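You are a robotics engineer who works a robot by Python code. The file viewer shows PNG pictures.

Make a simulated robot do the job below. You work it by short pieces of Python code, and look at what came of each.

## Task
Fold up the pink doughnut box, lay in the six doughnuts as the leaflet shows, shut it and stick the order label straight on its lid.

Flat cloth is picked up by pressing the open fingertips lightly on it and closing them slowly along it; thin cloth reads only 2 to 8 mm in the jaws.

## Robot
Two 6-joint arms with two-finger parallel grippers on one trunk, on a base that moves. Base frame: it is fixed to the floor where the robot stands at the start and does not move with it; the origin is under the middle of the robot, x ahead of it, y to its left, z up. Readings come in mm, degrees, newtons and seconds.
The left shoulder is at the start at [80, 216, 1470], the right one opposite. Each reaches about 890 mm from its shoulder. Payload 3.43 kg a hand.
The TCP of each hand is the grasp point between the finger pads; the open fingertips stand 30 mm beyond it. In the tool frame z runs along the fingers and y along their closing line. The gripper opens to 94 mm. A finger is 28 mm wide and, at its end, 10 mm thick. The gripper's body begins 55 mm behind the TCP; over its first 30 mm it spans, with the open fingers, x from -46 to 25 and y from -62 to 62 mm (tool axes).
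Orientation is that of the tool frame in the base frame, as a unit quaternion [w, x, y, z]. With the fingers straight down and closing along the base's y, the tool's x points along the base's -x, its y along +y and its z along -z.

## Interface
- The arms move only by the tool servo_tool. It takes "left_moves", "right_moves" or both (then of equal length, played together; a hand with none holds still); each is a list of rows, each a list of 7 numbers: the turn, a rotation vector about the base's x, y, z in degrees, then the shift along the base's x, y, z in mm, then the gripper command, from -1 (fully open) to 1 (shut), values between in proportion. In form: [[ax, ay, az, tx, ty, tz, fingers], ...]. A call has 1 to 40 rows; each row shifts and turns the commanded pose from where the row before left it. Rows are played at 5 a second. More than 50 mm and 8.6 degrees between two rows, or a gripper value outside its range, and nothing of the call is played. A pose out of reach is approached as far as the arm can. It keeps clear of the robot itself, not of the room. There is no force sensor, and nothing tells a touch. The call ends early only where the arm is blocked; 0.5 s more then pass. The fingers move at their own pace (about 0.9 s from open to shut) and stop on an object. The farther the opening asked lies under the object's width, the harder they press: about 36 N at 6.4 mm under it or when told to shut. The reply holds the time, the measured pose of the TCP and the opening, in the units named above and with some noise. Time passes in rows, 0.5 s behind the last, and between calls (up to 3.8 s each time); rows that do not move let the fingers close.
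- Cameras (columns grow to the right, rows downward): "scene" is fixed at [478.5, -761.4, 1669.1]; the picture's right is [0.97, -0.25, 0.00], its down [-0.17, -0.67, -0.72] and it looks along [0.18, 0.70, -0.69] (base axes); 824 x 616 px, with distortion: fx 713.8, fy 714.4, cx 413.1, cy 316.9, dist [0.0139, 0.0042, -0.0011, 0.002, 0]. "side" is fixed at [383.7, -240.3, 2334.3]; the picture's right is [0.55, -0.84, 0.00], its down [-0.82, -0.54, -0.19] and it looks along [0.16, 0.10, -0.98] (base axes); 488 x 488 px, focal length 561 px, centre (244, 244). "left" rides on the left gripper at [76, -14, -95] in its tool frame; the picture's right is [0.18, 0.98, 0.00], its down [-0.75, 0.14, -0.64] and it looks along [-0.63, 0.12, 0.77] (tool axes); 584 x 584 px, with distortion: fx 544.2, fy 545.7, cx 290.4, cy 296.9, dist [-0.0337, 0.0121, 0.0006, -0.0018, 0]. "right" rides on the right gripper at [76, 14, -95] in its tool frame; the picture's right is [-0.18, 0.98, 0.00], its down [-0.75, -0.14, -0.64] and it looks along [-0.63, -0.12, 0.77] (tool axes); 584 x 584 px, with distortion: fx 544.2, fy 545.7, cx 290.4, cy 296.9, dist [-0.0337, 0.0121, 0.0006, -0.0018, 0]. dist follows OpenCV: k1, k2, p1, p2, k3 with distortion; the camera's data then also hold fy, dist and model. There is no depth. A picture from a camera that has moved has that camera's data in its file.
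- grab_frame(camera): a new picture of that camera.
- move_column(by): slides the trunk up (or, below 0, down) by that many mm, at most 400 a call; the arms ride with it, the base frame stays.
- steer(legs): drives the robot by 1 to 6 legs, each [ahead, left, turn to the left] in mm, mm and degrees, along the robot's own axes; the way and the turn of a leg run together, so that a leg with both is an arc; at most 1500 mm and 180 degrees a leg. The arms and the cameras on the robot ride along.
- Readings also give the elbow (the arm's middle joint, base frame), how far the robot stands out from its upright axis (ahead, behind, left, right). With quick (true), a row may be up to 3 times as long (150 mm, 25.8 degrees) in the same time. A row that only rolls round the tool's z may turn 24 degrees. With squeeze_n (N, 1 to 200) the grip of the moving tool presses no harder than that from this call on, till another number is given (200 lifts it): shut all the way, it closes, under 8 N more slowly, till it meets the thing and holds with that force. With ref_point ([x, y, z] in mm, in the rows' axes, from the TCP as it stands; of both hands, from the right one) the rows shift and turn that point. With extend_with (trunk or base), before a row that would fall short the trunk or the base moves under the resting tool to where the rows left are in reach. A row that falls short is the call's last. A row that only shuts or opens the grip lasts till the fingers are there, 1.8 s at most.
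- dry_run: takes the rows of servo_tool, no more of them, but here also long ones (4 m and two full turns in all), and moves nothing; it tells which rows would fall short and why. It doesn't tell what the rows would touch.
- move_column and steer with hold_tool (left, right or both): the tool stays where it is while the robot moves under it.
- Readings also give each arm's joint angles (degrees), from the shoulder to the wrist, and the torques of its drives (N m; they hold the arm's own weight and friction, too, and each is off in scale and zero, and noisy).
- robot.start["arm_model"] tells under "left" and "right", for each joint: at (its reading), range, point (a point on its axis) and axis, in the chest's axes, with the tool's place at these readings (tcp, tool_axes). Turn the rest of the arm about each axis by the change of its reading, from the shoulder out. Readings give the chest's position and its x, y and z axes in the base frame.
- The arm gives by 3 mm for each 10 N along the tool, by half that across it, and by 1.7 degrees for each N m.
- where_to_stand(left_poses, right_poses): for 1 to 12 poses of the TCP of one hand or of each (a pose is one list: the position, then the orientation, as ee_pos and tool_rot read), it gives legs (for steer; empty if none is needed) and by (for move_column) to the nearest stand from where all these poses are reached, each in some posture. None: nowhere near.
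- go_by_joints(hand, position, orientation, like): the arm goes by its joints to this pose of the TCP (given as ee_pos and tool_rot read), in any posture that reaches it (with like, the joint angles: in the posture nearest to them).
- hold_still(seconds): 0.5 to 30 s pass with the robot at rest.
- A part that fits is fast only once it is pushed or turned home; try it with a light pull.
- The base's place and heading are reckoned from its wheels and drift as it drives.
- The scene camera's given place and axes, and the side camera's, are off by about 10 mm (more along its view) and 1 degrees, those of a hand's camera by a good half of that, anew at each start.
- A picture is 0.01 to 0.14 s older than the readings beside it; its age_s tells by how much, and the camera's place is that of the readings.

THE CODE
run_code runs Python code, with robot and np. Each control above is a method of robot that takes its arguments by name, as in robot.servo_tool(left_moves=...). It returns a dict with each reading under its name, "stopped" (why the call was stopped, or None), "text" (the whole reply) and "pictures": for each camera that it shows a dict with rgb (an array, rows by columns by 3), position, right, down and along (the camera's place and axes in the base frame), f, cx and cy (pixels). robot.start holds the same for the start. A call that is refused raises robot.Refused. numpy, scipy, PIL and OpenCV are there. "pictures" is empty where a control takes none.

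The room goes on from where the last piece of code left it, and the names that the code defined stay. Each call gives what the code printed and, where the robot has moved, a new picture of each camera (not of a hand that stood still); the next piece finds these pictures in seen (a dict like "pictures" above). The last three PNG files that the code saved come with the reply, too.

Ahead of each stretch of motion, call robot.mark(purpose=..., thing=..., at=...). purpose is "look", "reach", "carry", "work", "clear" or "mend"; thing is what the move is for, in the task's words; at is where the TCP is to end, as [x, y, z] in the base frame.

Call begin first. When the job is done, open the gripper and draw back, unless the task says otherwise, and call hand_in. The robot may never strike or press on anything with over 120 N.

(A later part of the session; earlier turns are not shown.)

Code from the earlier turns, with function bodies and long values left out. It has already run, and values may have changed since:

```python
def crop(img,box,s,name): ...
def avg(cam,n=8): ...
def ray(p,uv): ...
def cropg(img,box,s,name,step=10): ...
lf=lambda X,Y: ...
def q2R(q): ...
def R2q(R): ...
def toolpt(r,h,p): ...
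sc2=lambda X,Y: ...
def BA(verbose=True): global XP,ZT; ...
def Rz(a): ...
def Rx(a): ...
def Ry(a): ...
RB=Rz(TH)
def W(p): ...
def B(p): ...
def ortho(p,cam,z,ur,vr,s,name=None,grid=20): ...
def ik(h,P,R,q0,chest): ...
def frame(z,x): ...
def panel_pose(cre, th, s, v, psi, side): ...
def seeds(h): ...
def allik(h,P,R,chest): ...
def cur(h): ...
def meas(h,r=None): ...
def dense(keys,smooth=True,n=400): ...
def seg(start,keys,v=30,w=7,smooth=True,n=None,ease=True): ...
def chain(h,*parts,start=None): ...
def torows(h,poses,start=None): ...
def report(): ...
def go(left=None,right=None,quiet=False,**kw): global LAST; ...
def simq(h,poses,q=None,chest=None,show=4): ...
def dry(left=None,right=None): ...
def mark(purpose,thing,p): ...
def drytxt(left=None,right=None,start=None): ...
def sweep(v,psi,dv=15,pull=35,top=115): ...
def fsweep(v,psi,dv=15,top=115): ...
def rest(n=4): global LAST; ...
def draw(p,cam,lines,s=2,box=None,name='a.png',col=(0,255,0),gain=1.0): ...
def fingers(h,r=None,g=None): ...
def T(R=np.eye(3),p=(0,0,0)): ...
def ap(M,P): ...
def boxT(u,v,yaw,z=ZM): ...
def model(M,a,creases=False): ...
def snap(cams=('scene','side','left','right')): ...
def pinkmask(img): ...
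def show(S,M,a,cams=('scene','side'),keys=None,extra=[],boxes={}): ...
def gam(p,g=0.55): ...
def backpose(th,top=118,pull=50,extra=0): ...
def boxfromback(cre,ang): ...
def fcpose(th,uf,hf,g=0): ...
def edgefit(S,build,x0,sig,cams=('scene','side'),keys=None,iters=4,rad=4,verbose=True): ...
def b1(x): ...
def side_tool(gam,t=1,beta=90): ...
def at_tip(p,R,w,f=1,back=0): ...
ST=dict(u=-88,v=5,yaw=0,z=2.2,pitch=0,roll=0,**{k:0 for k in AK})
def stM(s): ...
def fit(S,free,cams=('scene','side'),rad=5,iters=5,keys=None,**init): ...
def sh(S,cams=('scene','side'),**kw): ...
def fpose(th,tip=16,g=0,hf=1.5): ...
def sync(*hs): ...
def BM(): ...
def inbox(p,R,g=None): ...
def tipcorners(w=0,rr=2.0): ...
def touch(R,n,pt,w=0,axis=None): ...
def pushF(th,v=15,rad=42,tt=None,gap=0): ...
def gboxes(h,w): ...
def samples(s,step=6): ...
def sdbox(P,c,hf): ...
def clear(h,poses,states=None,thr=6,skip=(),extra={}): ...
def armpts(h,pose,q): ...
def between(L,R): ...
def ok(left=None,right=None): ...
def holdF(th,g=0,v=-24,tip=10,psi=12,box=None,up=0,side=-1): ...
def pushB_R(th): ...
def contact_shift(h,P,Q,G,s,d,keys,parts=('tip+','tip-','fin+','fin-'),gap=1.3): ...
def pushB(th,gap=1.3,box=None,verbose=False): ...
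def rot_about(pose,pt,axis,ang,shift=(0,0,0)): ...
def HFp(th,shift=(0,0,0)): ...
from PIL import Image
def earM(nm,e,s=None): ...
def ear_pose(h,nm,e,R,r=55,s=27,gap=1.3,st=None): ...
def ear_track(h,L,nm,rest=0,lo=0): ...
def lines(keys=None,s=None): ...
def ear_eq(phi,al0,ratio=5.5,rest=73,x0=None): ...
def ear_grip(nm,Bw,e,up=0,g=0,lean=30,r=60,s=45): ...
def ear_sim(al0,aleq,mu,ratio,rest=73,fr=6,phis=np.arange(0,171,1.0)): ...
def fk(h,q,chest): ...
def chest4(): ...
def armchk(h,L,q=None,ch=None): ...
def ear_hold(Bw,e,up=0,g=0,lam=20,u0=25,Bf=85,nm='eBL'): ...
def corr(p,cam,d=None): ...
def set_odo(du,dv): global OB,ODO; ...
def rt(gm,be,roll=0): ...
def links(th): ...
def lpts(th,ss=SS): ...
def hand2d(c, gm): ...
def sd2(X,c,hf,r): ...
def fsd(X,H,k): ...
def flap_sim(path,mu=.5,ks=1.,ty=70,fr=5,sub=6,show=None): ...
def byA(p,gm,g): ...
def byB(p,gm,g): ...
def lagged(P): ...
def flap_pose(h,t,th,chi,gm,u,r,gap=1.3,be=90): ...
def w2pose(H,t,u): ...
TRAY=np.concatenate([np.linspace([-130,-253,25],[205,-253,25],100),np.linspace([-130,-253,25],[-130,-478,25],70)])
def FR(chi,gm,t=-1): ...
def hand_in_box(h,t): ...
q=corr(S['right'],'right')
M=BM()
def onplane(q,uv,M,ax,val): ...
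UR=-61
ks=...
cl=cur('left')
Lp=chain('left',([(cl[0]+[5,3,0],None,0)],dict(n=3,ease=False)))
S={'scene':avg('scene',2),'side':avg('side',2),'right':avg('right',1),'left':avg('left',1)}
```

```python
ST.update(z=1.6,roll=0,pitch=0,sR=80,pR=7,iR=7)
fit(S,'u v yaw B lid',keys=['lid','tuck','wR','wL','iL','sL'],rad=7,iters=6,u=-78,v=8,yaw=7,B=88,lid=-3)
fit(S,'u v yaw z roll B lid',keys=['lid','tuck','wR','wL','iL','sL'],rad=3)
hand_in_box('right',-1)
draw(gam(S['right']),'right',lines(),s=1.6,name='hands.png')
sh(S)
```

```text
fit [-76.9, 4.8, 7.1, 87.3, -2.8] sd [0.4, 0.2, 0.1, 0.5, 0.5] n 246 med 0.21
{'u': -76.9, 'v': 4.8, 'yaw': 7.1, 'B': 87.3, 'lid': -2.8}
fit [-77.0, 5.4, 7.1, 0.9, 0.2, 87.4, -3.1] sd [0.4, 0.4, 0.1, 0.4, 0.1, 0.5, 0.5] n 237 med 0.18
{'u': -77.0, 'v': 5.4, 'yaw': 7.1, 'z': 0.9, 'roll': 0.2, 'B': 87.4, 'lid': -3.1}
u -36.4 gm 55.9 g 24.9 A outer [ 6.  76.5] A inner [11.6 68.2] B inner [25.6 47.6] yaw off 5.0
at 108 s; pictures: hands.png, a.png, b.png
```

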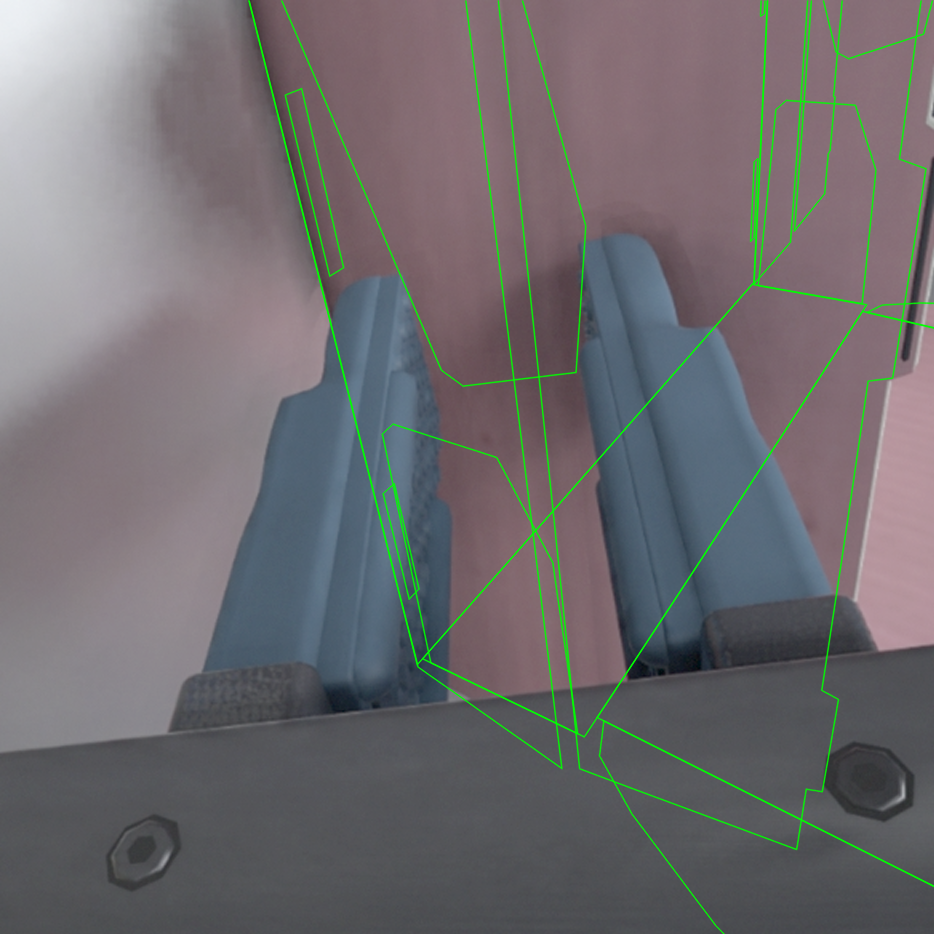

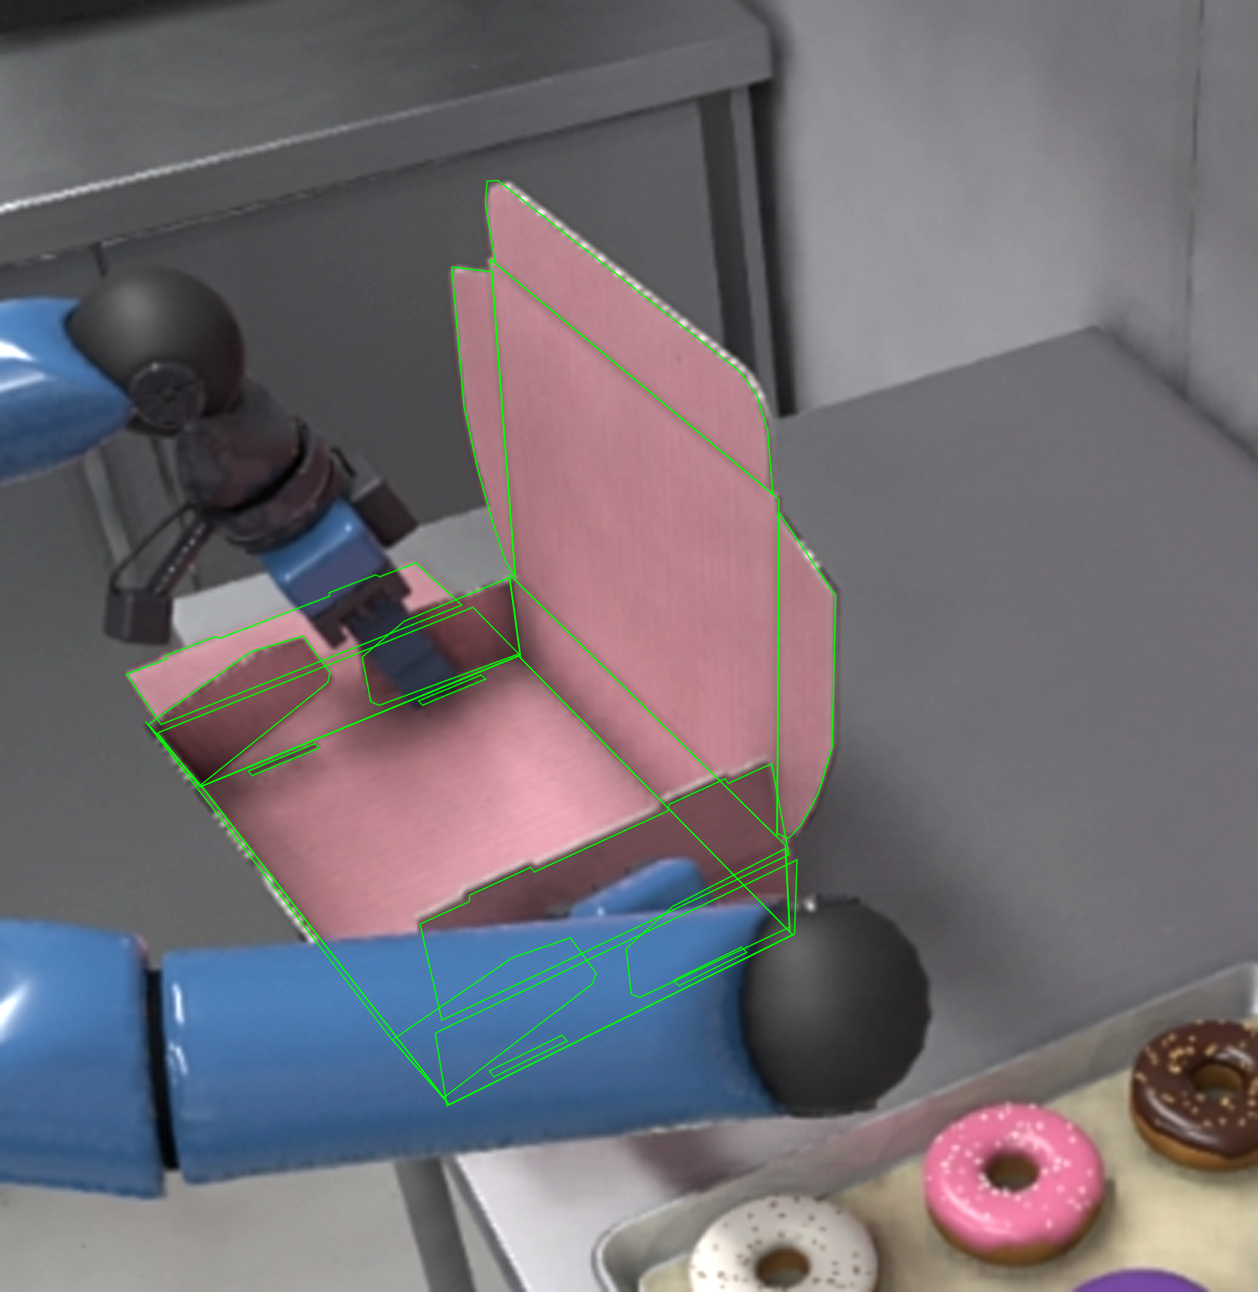

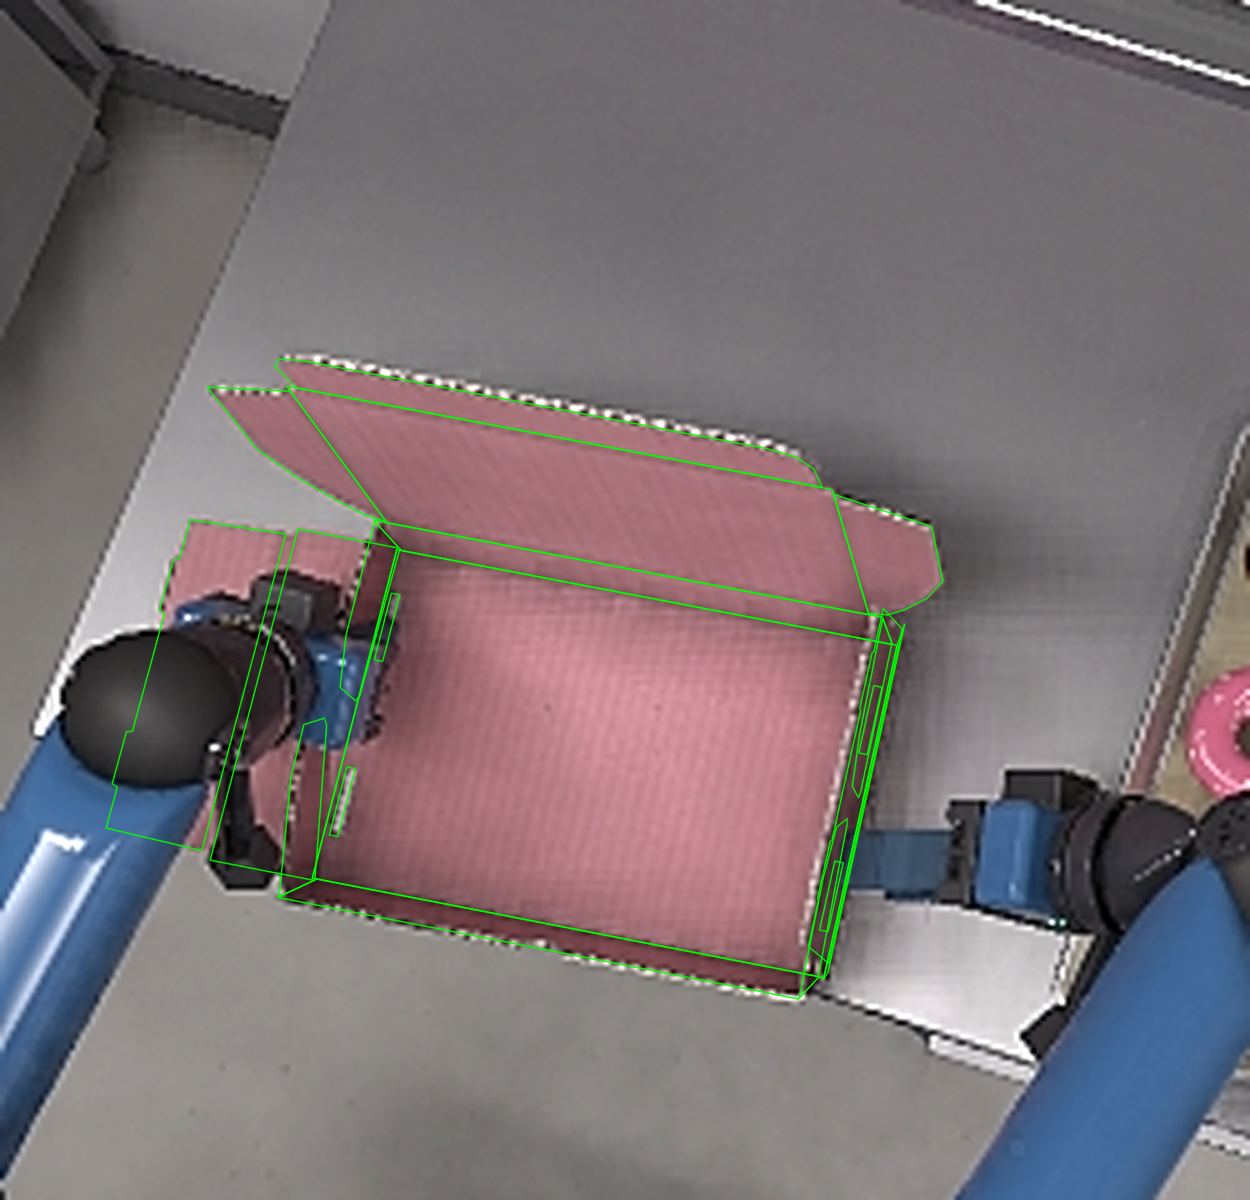

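```python
ST.update(z=1.4,roll=0,v=5.0); sync('right'); UR=-36
HS=[byA((0,78.5),55,29),byA((-8,80),53,33),byA((-17,81),50,37),byA((-26,80),46,42),byB((3,43),39,42),byB((2.5,43),33,42),byB((2.5,43),27,42),byB((2.5,42),22,42)]
ks=[w2pose(H,-1,UR) for H in HS]
ks[0]=rot_about(ks[0],ks[0][0]+ks[0][1]@np.array([0,24,30.]),[0,0,1],2.5)
print([np.round(H[0]-(H[2]/2+10)*hand2d(0,H[1])[1]) for H in HS],[np.round(H[0]+(H[2]/2)*hand2d(0,H[1])[1]) for H in HS])
print(np.round(np.array(torows('right',ks)),1)); clear('right',ks,[{'sR':90,'pR':p,'iR':p} for p in(8,10,17,25,33,38,43,47)],thr=4,extra={'tray':TRAY})
if ok(right=ks):
    mark('work','right inner wall of the doughnut box',ks[-1][0]); go(right=ks)
    S={'scene':avg('scene',2),'side':avg('side',2),'right':avg('right',1)}
    ST.update(sR=89,pR=47,iR=47)
    fit(S,'u v yaw B lid',keys=['lid','tuck','wR','wL','iL','sL'],rad=7,iters=6)
    hand_in_box('right',-1)
    draw(gam(S['right']),'right',lines(),s=1.6,name='hands.png')
    sh(S)
```

```text
[array([ 0., 78.]), array([-8., 80.]), array([-17.,  81.]), array([-26.,  80.]), array([-37.,  76.]), array([-41.,  71.]), array([-44.,  67.]), array([-46.,  61.])] [array([22., 47.]), array([18., 46.]), array([13., 45.]), array([10., 43.]), array([ 3., 43.]), array([ 2., 43.]), array([ 2., 43.]), array([ 2., 42.])]
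[[-0.8 -0.6 -2.5 -1.8  4.   0.9  0.4]
 [-1.8 -0.8 -2.5 -4.1  5.5  1.3  0.3]
 [-2.8 -1.1 -0.  -2.9  7.   1.6  0.2]
 [-3.7 -1.5  0.  -2.7  6.6  0.1  0.1]
 [-6.5 -2.7 -0.  -4.4 10.7  1.   0.1]
 [-5.6 -2.3  0.  -1.6  4.   0.1  0.1]
 [-5.6 -2.3  0.  -1.4  3.5 -0.3  0.1]
 [-4.6 -1.9 -0.  -1.2  2.9 -1.6  0.1]]
right near: {('tip+', 'iR'): (-1.8, 4), ('tip-', 'sR'): (2.5, 7), ('tip-', 'eFR'): (3.7, 5)}
left at [-68.9 145.2  37.2] err [-0.5  3.  14.4] rot err [-0.2 -1.1  1.1] g 6.4 q [-9.0, 4.7, 0.0, 90.9, -3.5, -75.0, 10.7] tq [-3.09, 1.29, -0.89, -1.27, 1.27, -0.89, -0.6]
right at [ -97.2 -129.6   81.5] err [-0.5 -1.8  3.8] rot err [ 0.3 -0.4 -0.2] g 41.8 q [-2.7, 12.8, 0.0, 88.4, 22.7, -101.6, 0.2] tq [-3.23, 9.57, -0.37, 4.22, 0.8, 0.11, 0.21]
t 109.9 chest [-69.4, 9.5, 1468.8] stopped None
fit [-79.4, 5.9, 6.1, 87.0, -2.8] sd [0.4, 0.2, 0.1, 0.5, 0.6] n 229 med 0.18
{'u': -79.4, 'v': 5.9, 'yaw': 6.1, 'B': 87.0, 'lid': -2.8}
u -32.0 gm 22.2 g 41.8 A outer [-42.2  65.4] A inner [-32.9  61.6] B inner [ 5.8 45.8] yaw off 0.9
at 110 s; pictures: scene, right, side, hands.png, a.png, b.png
```

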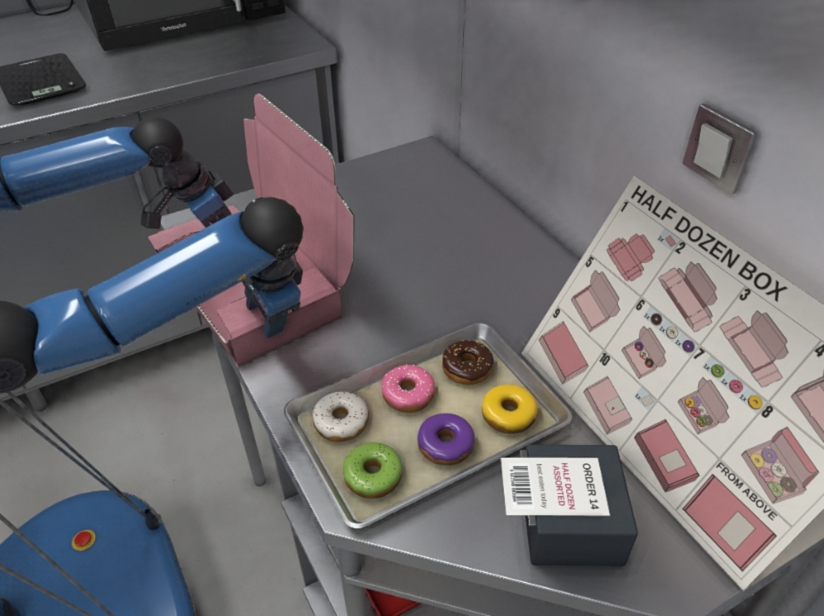

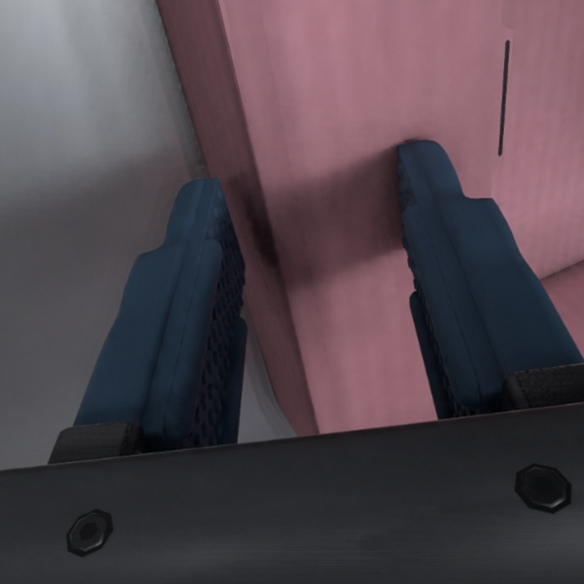

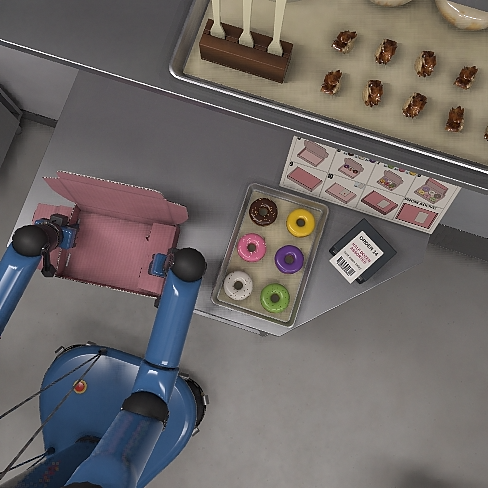

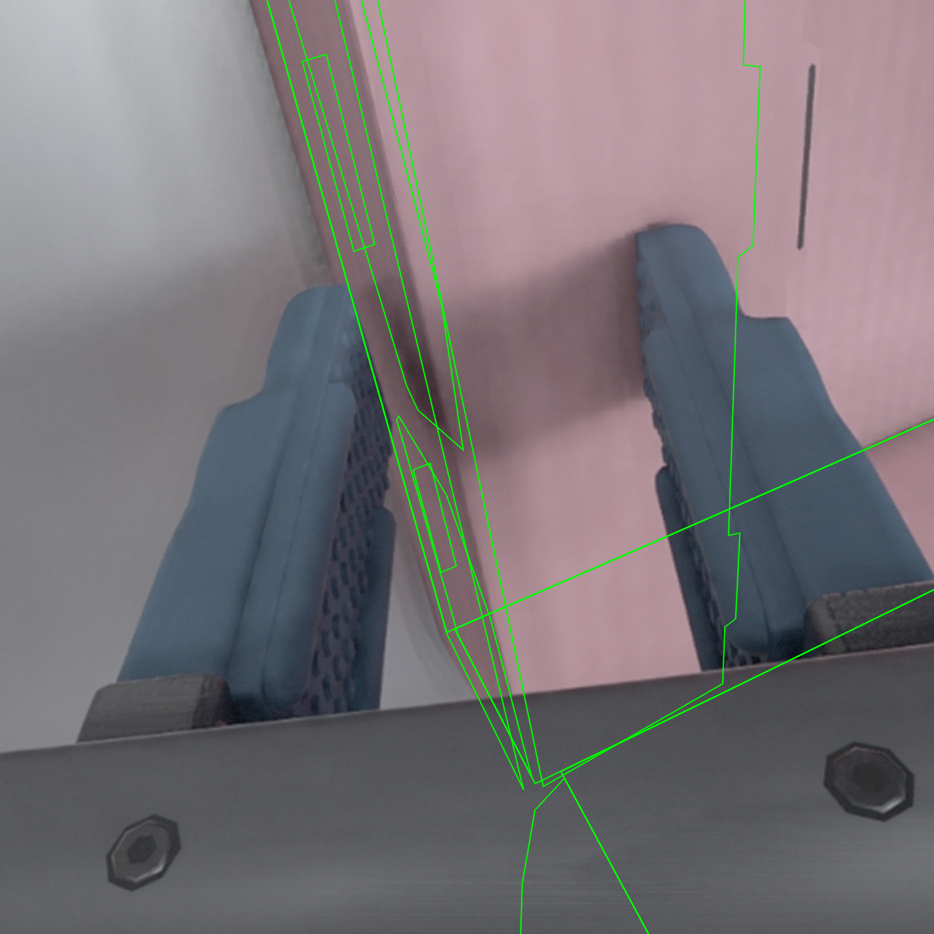

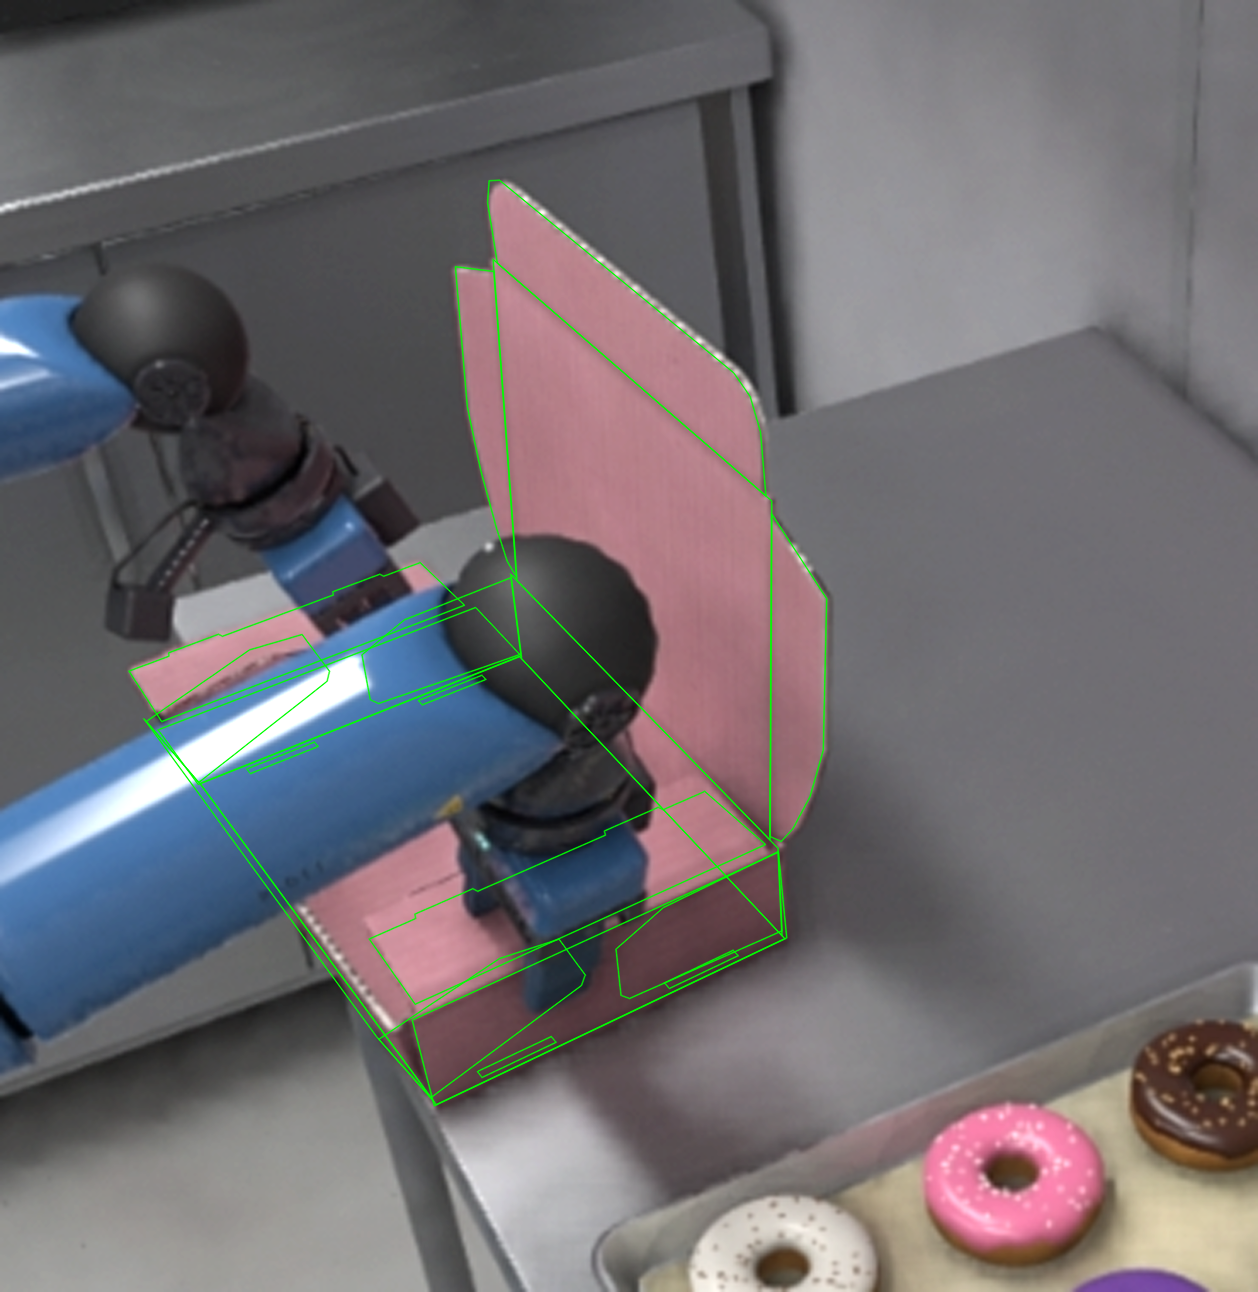

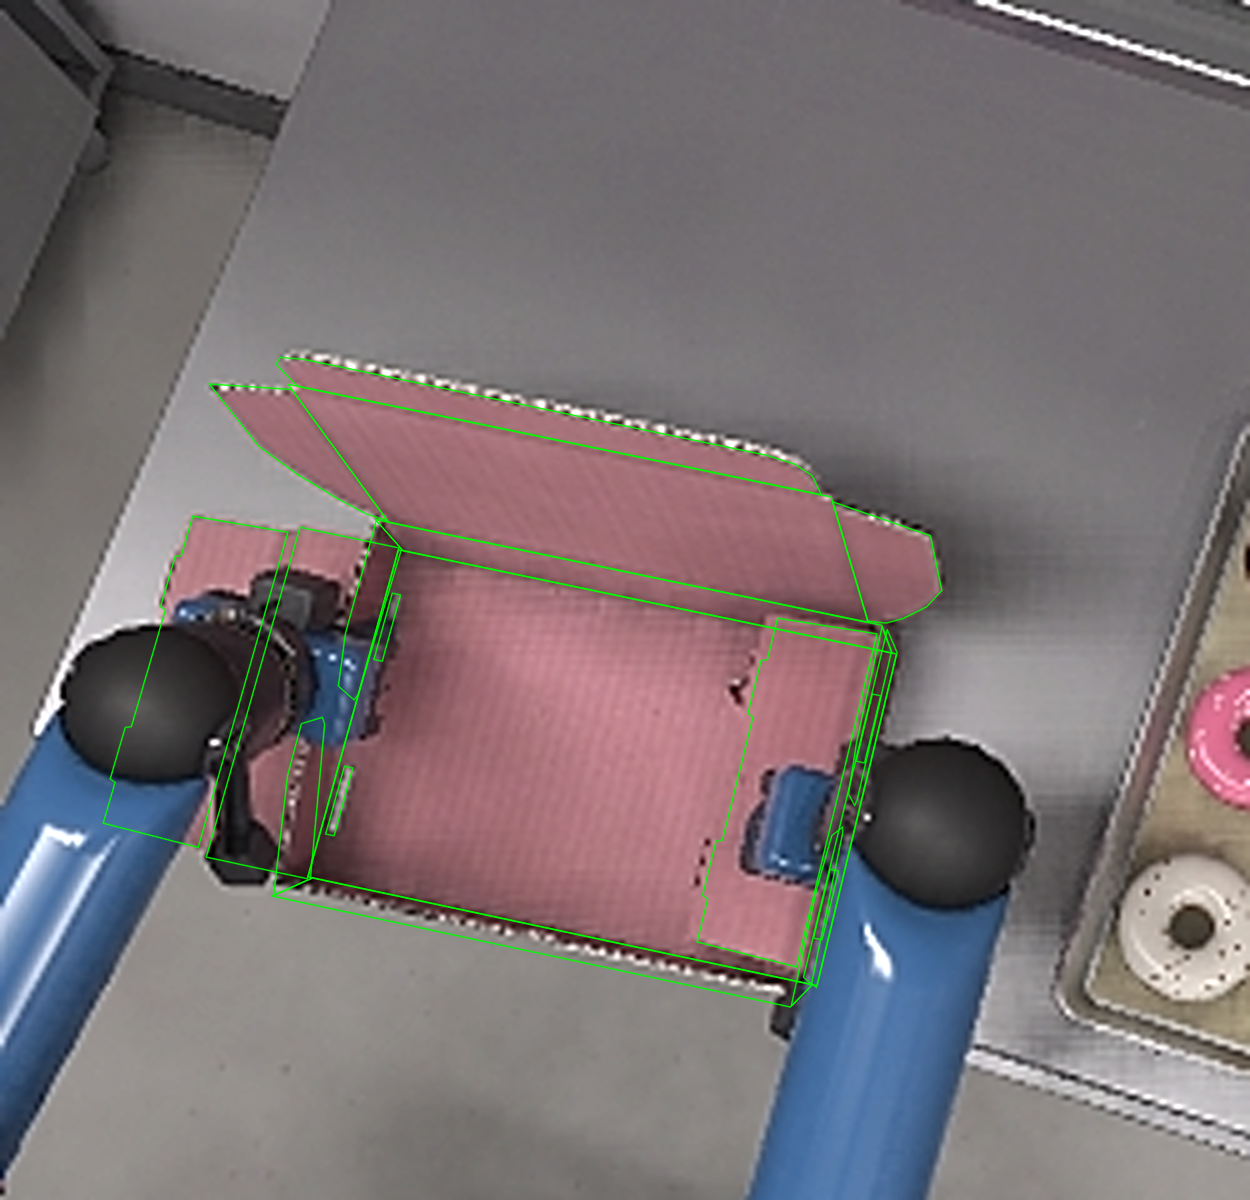

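```python
c0=cur('right'); out=BM()[:3,:3]@np.array([0,-1.,0])
R1=chain('right',([(c0[0]+out*7,None,None)],dict(n=2,ease=False)),('wait',dict(n=2)))
mark('mend','back-right ear of the doughnut box',R1[-1][0]); go(right=R1)
S={'scene':avg('scene',2),'side':avg('side',3),'right':avg('right',1),'left':avg('left',1)}
ST.update(sR=85,pR=42,iR=42,F=82)
fit(S,'u v yaw B lid',keys=['lid','tuck','wR','wL','iL','sL'],rad=4)
hand_in_box('right',-1)
draw(gam(S['right']),'right',lines(),s=1.6,name='hands.png')
crop(S['side']['rgb'],(90,200,220,310),9,'b.png'); crop(S['scene']['rgb'],(180,230,360,380),6,'a.png')
```

```text
left at [-69.1 145.4  37. ] err [-0.6  3.2 14.2] rot err [-0.4 -1.3  0.8] g 6.4 q [-9.0, 4.6, 0.0, 91.0, -3.5, -74.7, 10.6] tq [-2.67, 1.5, -0.89, -1.18, 0.98, -0.96, -0.54]
right at [ -97.  -132.    81.2] err [-1.   2.7  3.5] rot err [ 0.7 -0.2 -0.1] g 42.8 q [-2.0, 12.9, 0.0, 88.0, 23.0, -101.8, -0.5] tq [-0.37, 10.97, -0.19, 4.15, -0.36, 0.39, 0.07]
t 110.7 chest [-69.4, 10.5, 1470.5] stopped None
fit [-79.3, 5.9, 6.1, 87.2, -2.7] sd [0.4, 0.3, 0.1, 0.5, 0.5] n 219 med 0.17
{'u': -79.3, 'v': 5.9, 'yaw': 6.1, 'B': 87.2, 'lid': -2.7}
u -32.2 gm 22.6 g 42.8 A outer [-40.3  65.6] A inner [-31.1  61.7] B inner [ 8.4 45.3] yaw off 0.9
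at 111 s; pictures: scene, right, side, hands.png, b.png, a.png
```

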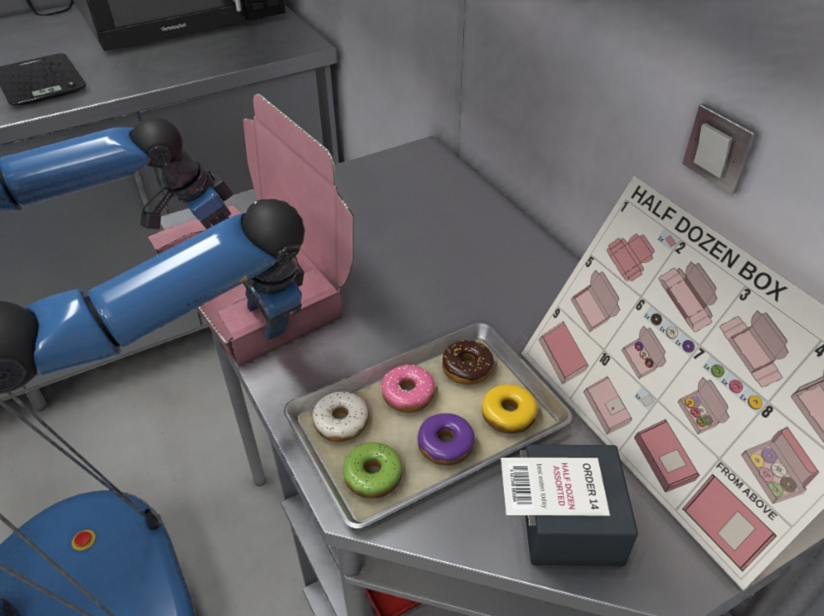

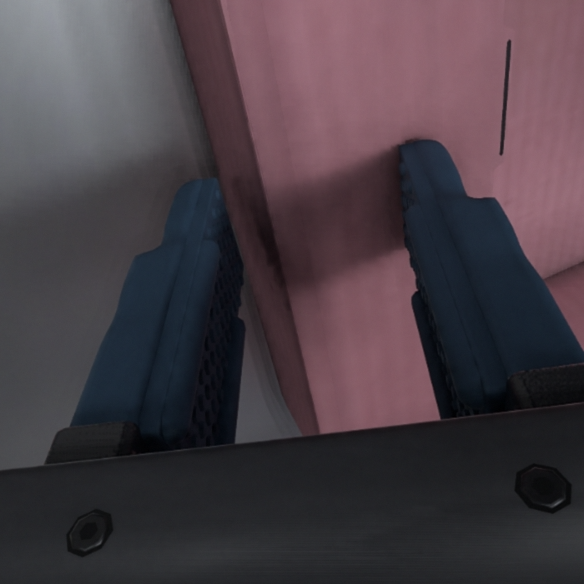

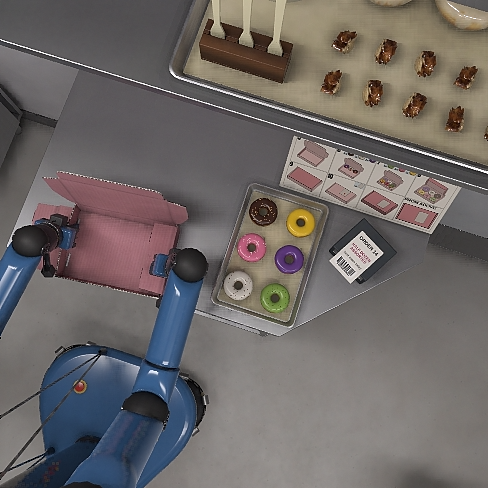

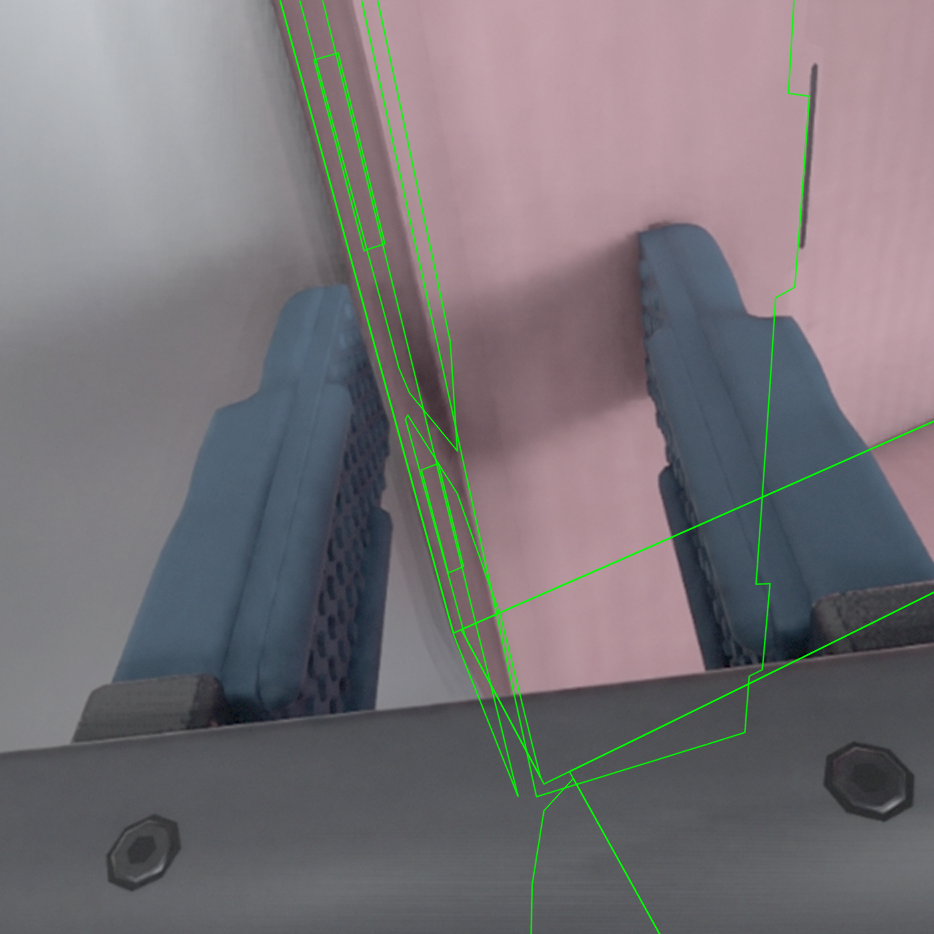

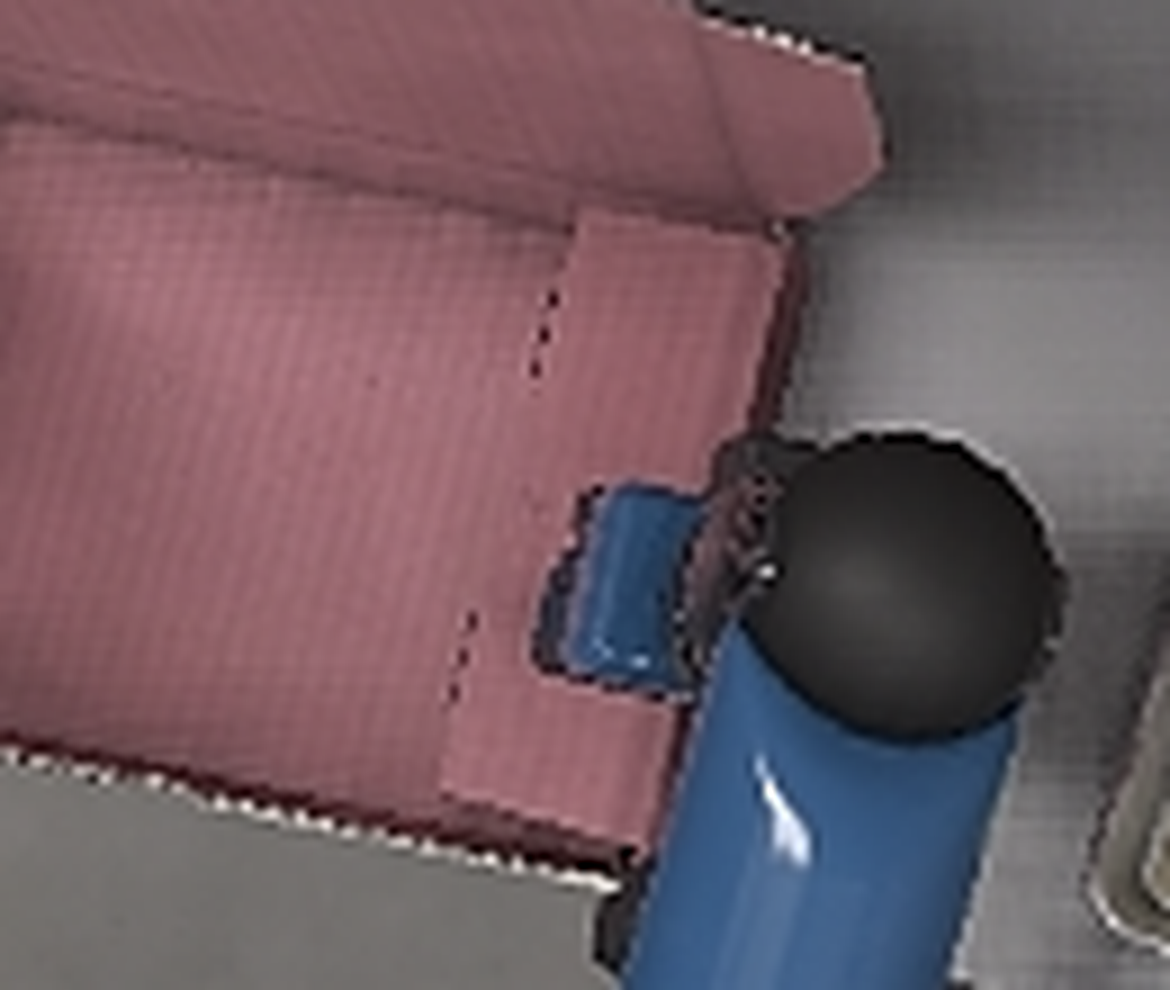

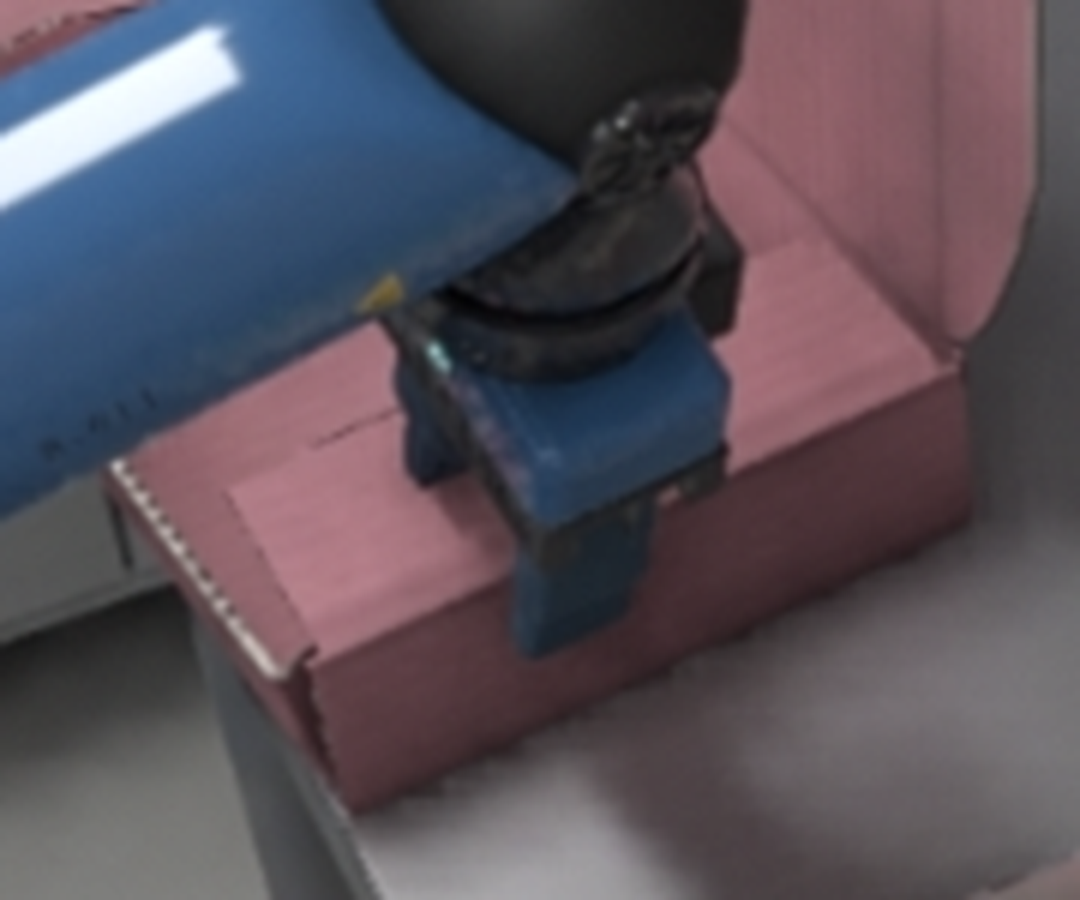

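```python
def byAi(p,gm,g): return (np.array(p,float)+(g/2)*hand2d(0,gm)[1],gm,g)
def arcA(sig,D,c3=(-1,55.6),off=1.0):
    s,c=np.sin(np.radians(sig)),np.cos(np.radians(sig)); return np.array(c3)+D*np.array([-c,-s])+off*np.array([-s,c])
UR=-32
HS=[byAi(arcA(s,D)+[0.5,-2],gm,g) for s,D,gm,g in[(2,31,19,42),(13,31,16,42),(24,31,12,37.5),(35,31.5,9,34),(45,32,7,30.5),(54,32,6,27),(62,32,6,23)]]
ks=[w2pose(H,-1,UR) for H in HS]
gs=[k[2] for k in ks]; ks=[(k[0],k[1],gs[min(i+1,len(gs)-1)]) for i,k in enumerate(ks)]
print([np.round(H[0]-(H[2]/2)*hand2d(0,H[1])[1],1) for H in HS],[np.round(H[0]+(H[2]/2)*hand2d(0,H[1])[1],1) for H in HS])
print(np.round(np.array(torows('right',ks)),1))
mark('work','right inner wall of the doughnut box',ks[-1][0]); go(right=ks)
S={'scene':avg('scene',2),'side':avg('side',2),'right':avg('right',2)}
ST.update(sR=85,pR=90,iR=67,F=84)
fit(S,'u v yaw B lid',keys=['lid','tuck','wR','wL','iL','sL'],rad=4)
hand_in_box('right',-1)
a1=draw(gam(S['right']),'right',lines(),s=1.4,name=None); a2=draw(gam(S['right']),'right',[],s=1.4,name=None); Image.fromarray(np.hstack([a1,a2])).save('hands.png')
crop(S['side']['rgb'],(90,200,220,310),9,'b.png'); crop(S['scene']['rgb'],(180,230,360,380),6,'a.png')
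```

```text
[array([-31.5,  53.5]), array([-30.9,  47.6]), array([-29.2,  41.9]), array([-26.9,  36.4]), array([-23.8,  31.7]), array([-20.1,  28.3]), array([-16.4,  25.8])] [array([ 8.2, 39.8]), array([ 9.4, 36. ]), array([ 7.5, 34.1]), array([ 6.7, 31. ]), array([ 6.4, 28. ]), array([ 6.7, 25.5]), array([ 6.5, 23.4])]
[[-2.8 -1.1 -1.  -2.3  4.4 -2.6  0.1]
 [-2.8 -1.1 -0.  -0.2  0.5 -4.4  0.2]
 [-3.7 -1.5  0.  -0.8  2.  -3.3  0.3]
 [-2.8 -1.1 -0.  -0.3  0.7 -4.   0.4]
 [-1.9 -0.7 -0.   0.1 -0.3 -3.7  0.4]
 [-0.9 -0.4  0.   0.5 -1.4 -2.9  0.5]
 [ 0.   0.   0.   0.6 -1.6 -2.3  0.5]]
left at [-69.1 145.4  36.9] err [-0.6  3.2 14.1] rot err [-0.4 -1.4  0.8] g 6.3 q [-9.0, 4.5, 0.0, 91.1, -3.5, -74.6, 10.7] tq [-2.3, 2.49, -1.0, -1.53, 0.92, -0.96, -0.55]
right at [ -96.5 -128.    59.2] err [0.5 2.  4.8] rot err [ 0.5 -0.1  0.1] g 23.6 q [-9.9, 12.6, 0.0, 86.9, 6.6, -98.8, 4.8] tq [0.2, 10.46, -0.22, 4.15, -0.52, -0.04, 0.07]
t 112.6 chest [-69.1, 10.7, 1470.5] stopped None
fit [-78.9, 5.4, 6.1, 87.9, -3.4] sd [0.5, 0.3, 0.1, 0.6, 0.7] n 196 med 0.18
{'u': -78.9, 'v': 5.4, 'yaw': 6.1, 'B': 87.9, 'lid': -3.4}
u -31.6 gm 6.5 g 23.6 A outer [-29.2  31.9] A inner [-19.3  30.7] B inner [ 4.1 28.1] yaw off 0.1
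at 113 s; pictures: scene, right, side, hands.png, b.png, a.png
```

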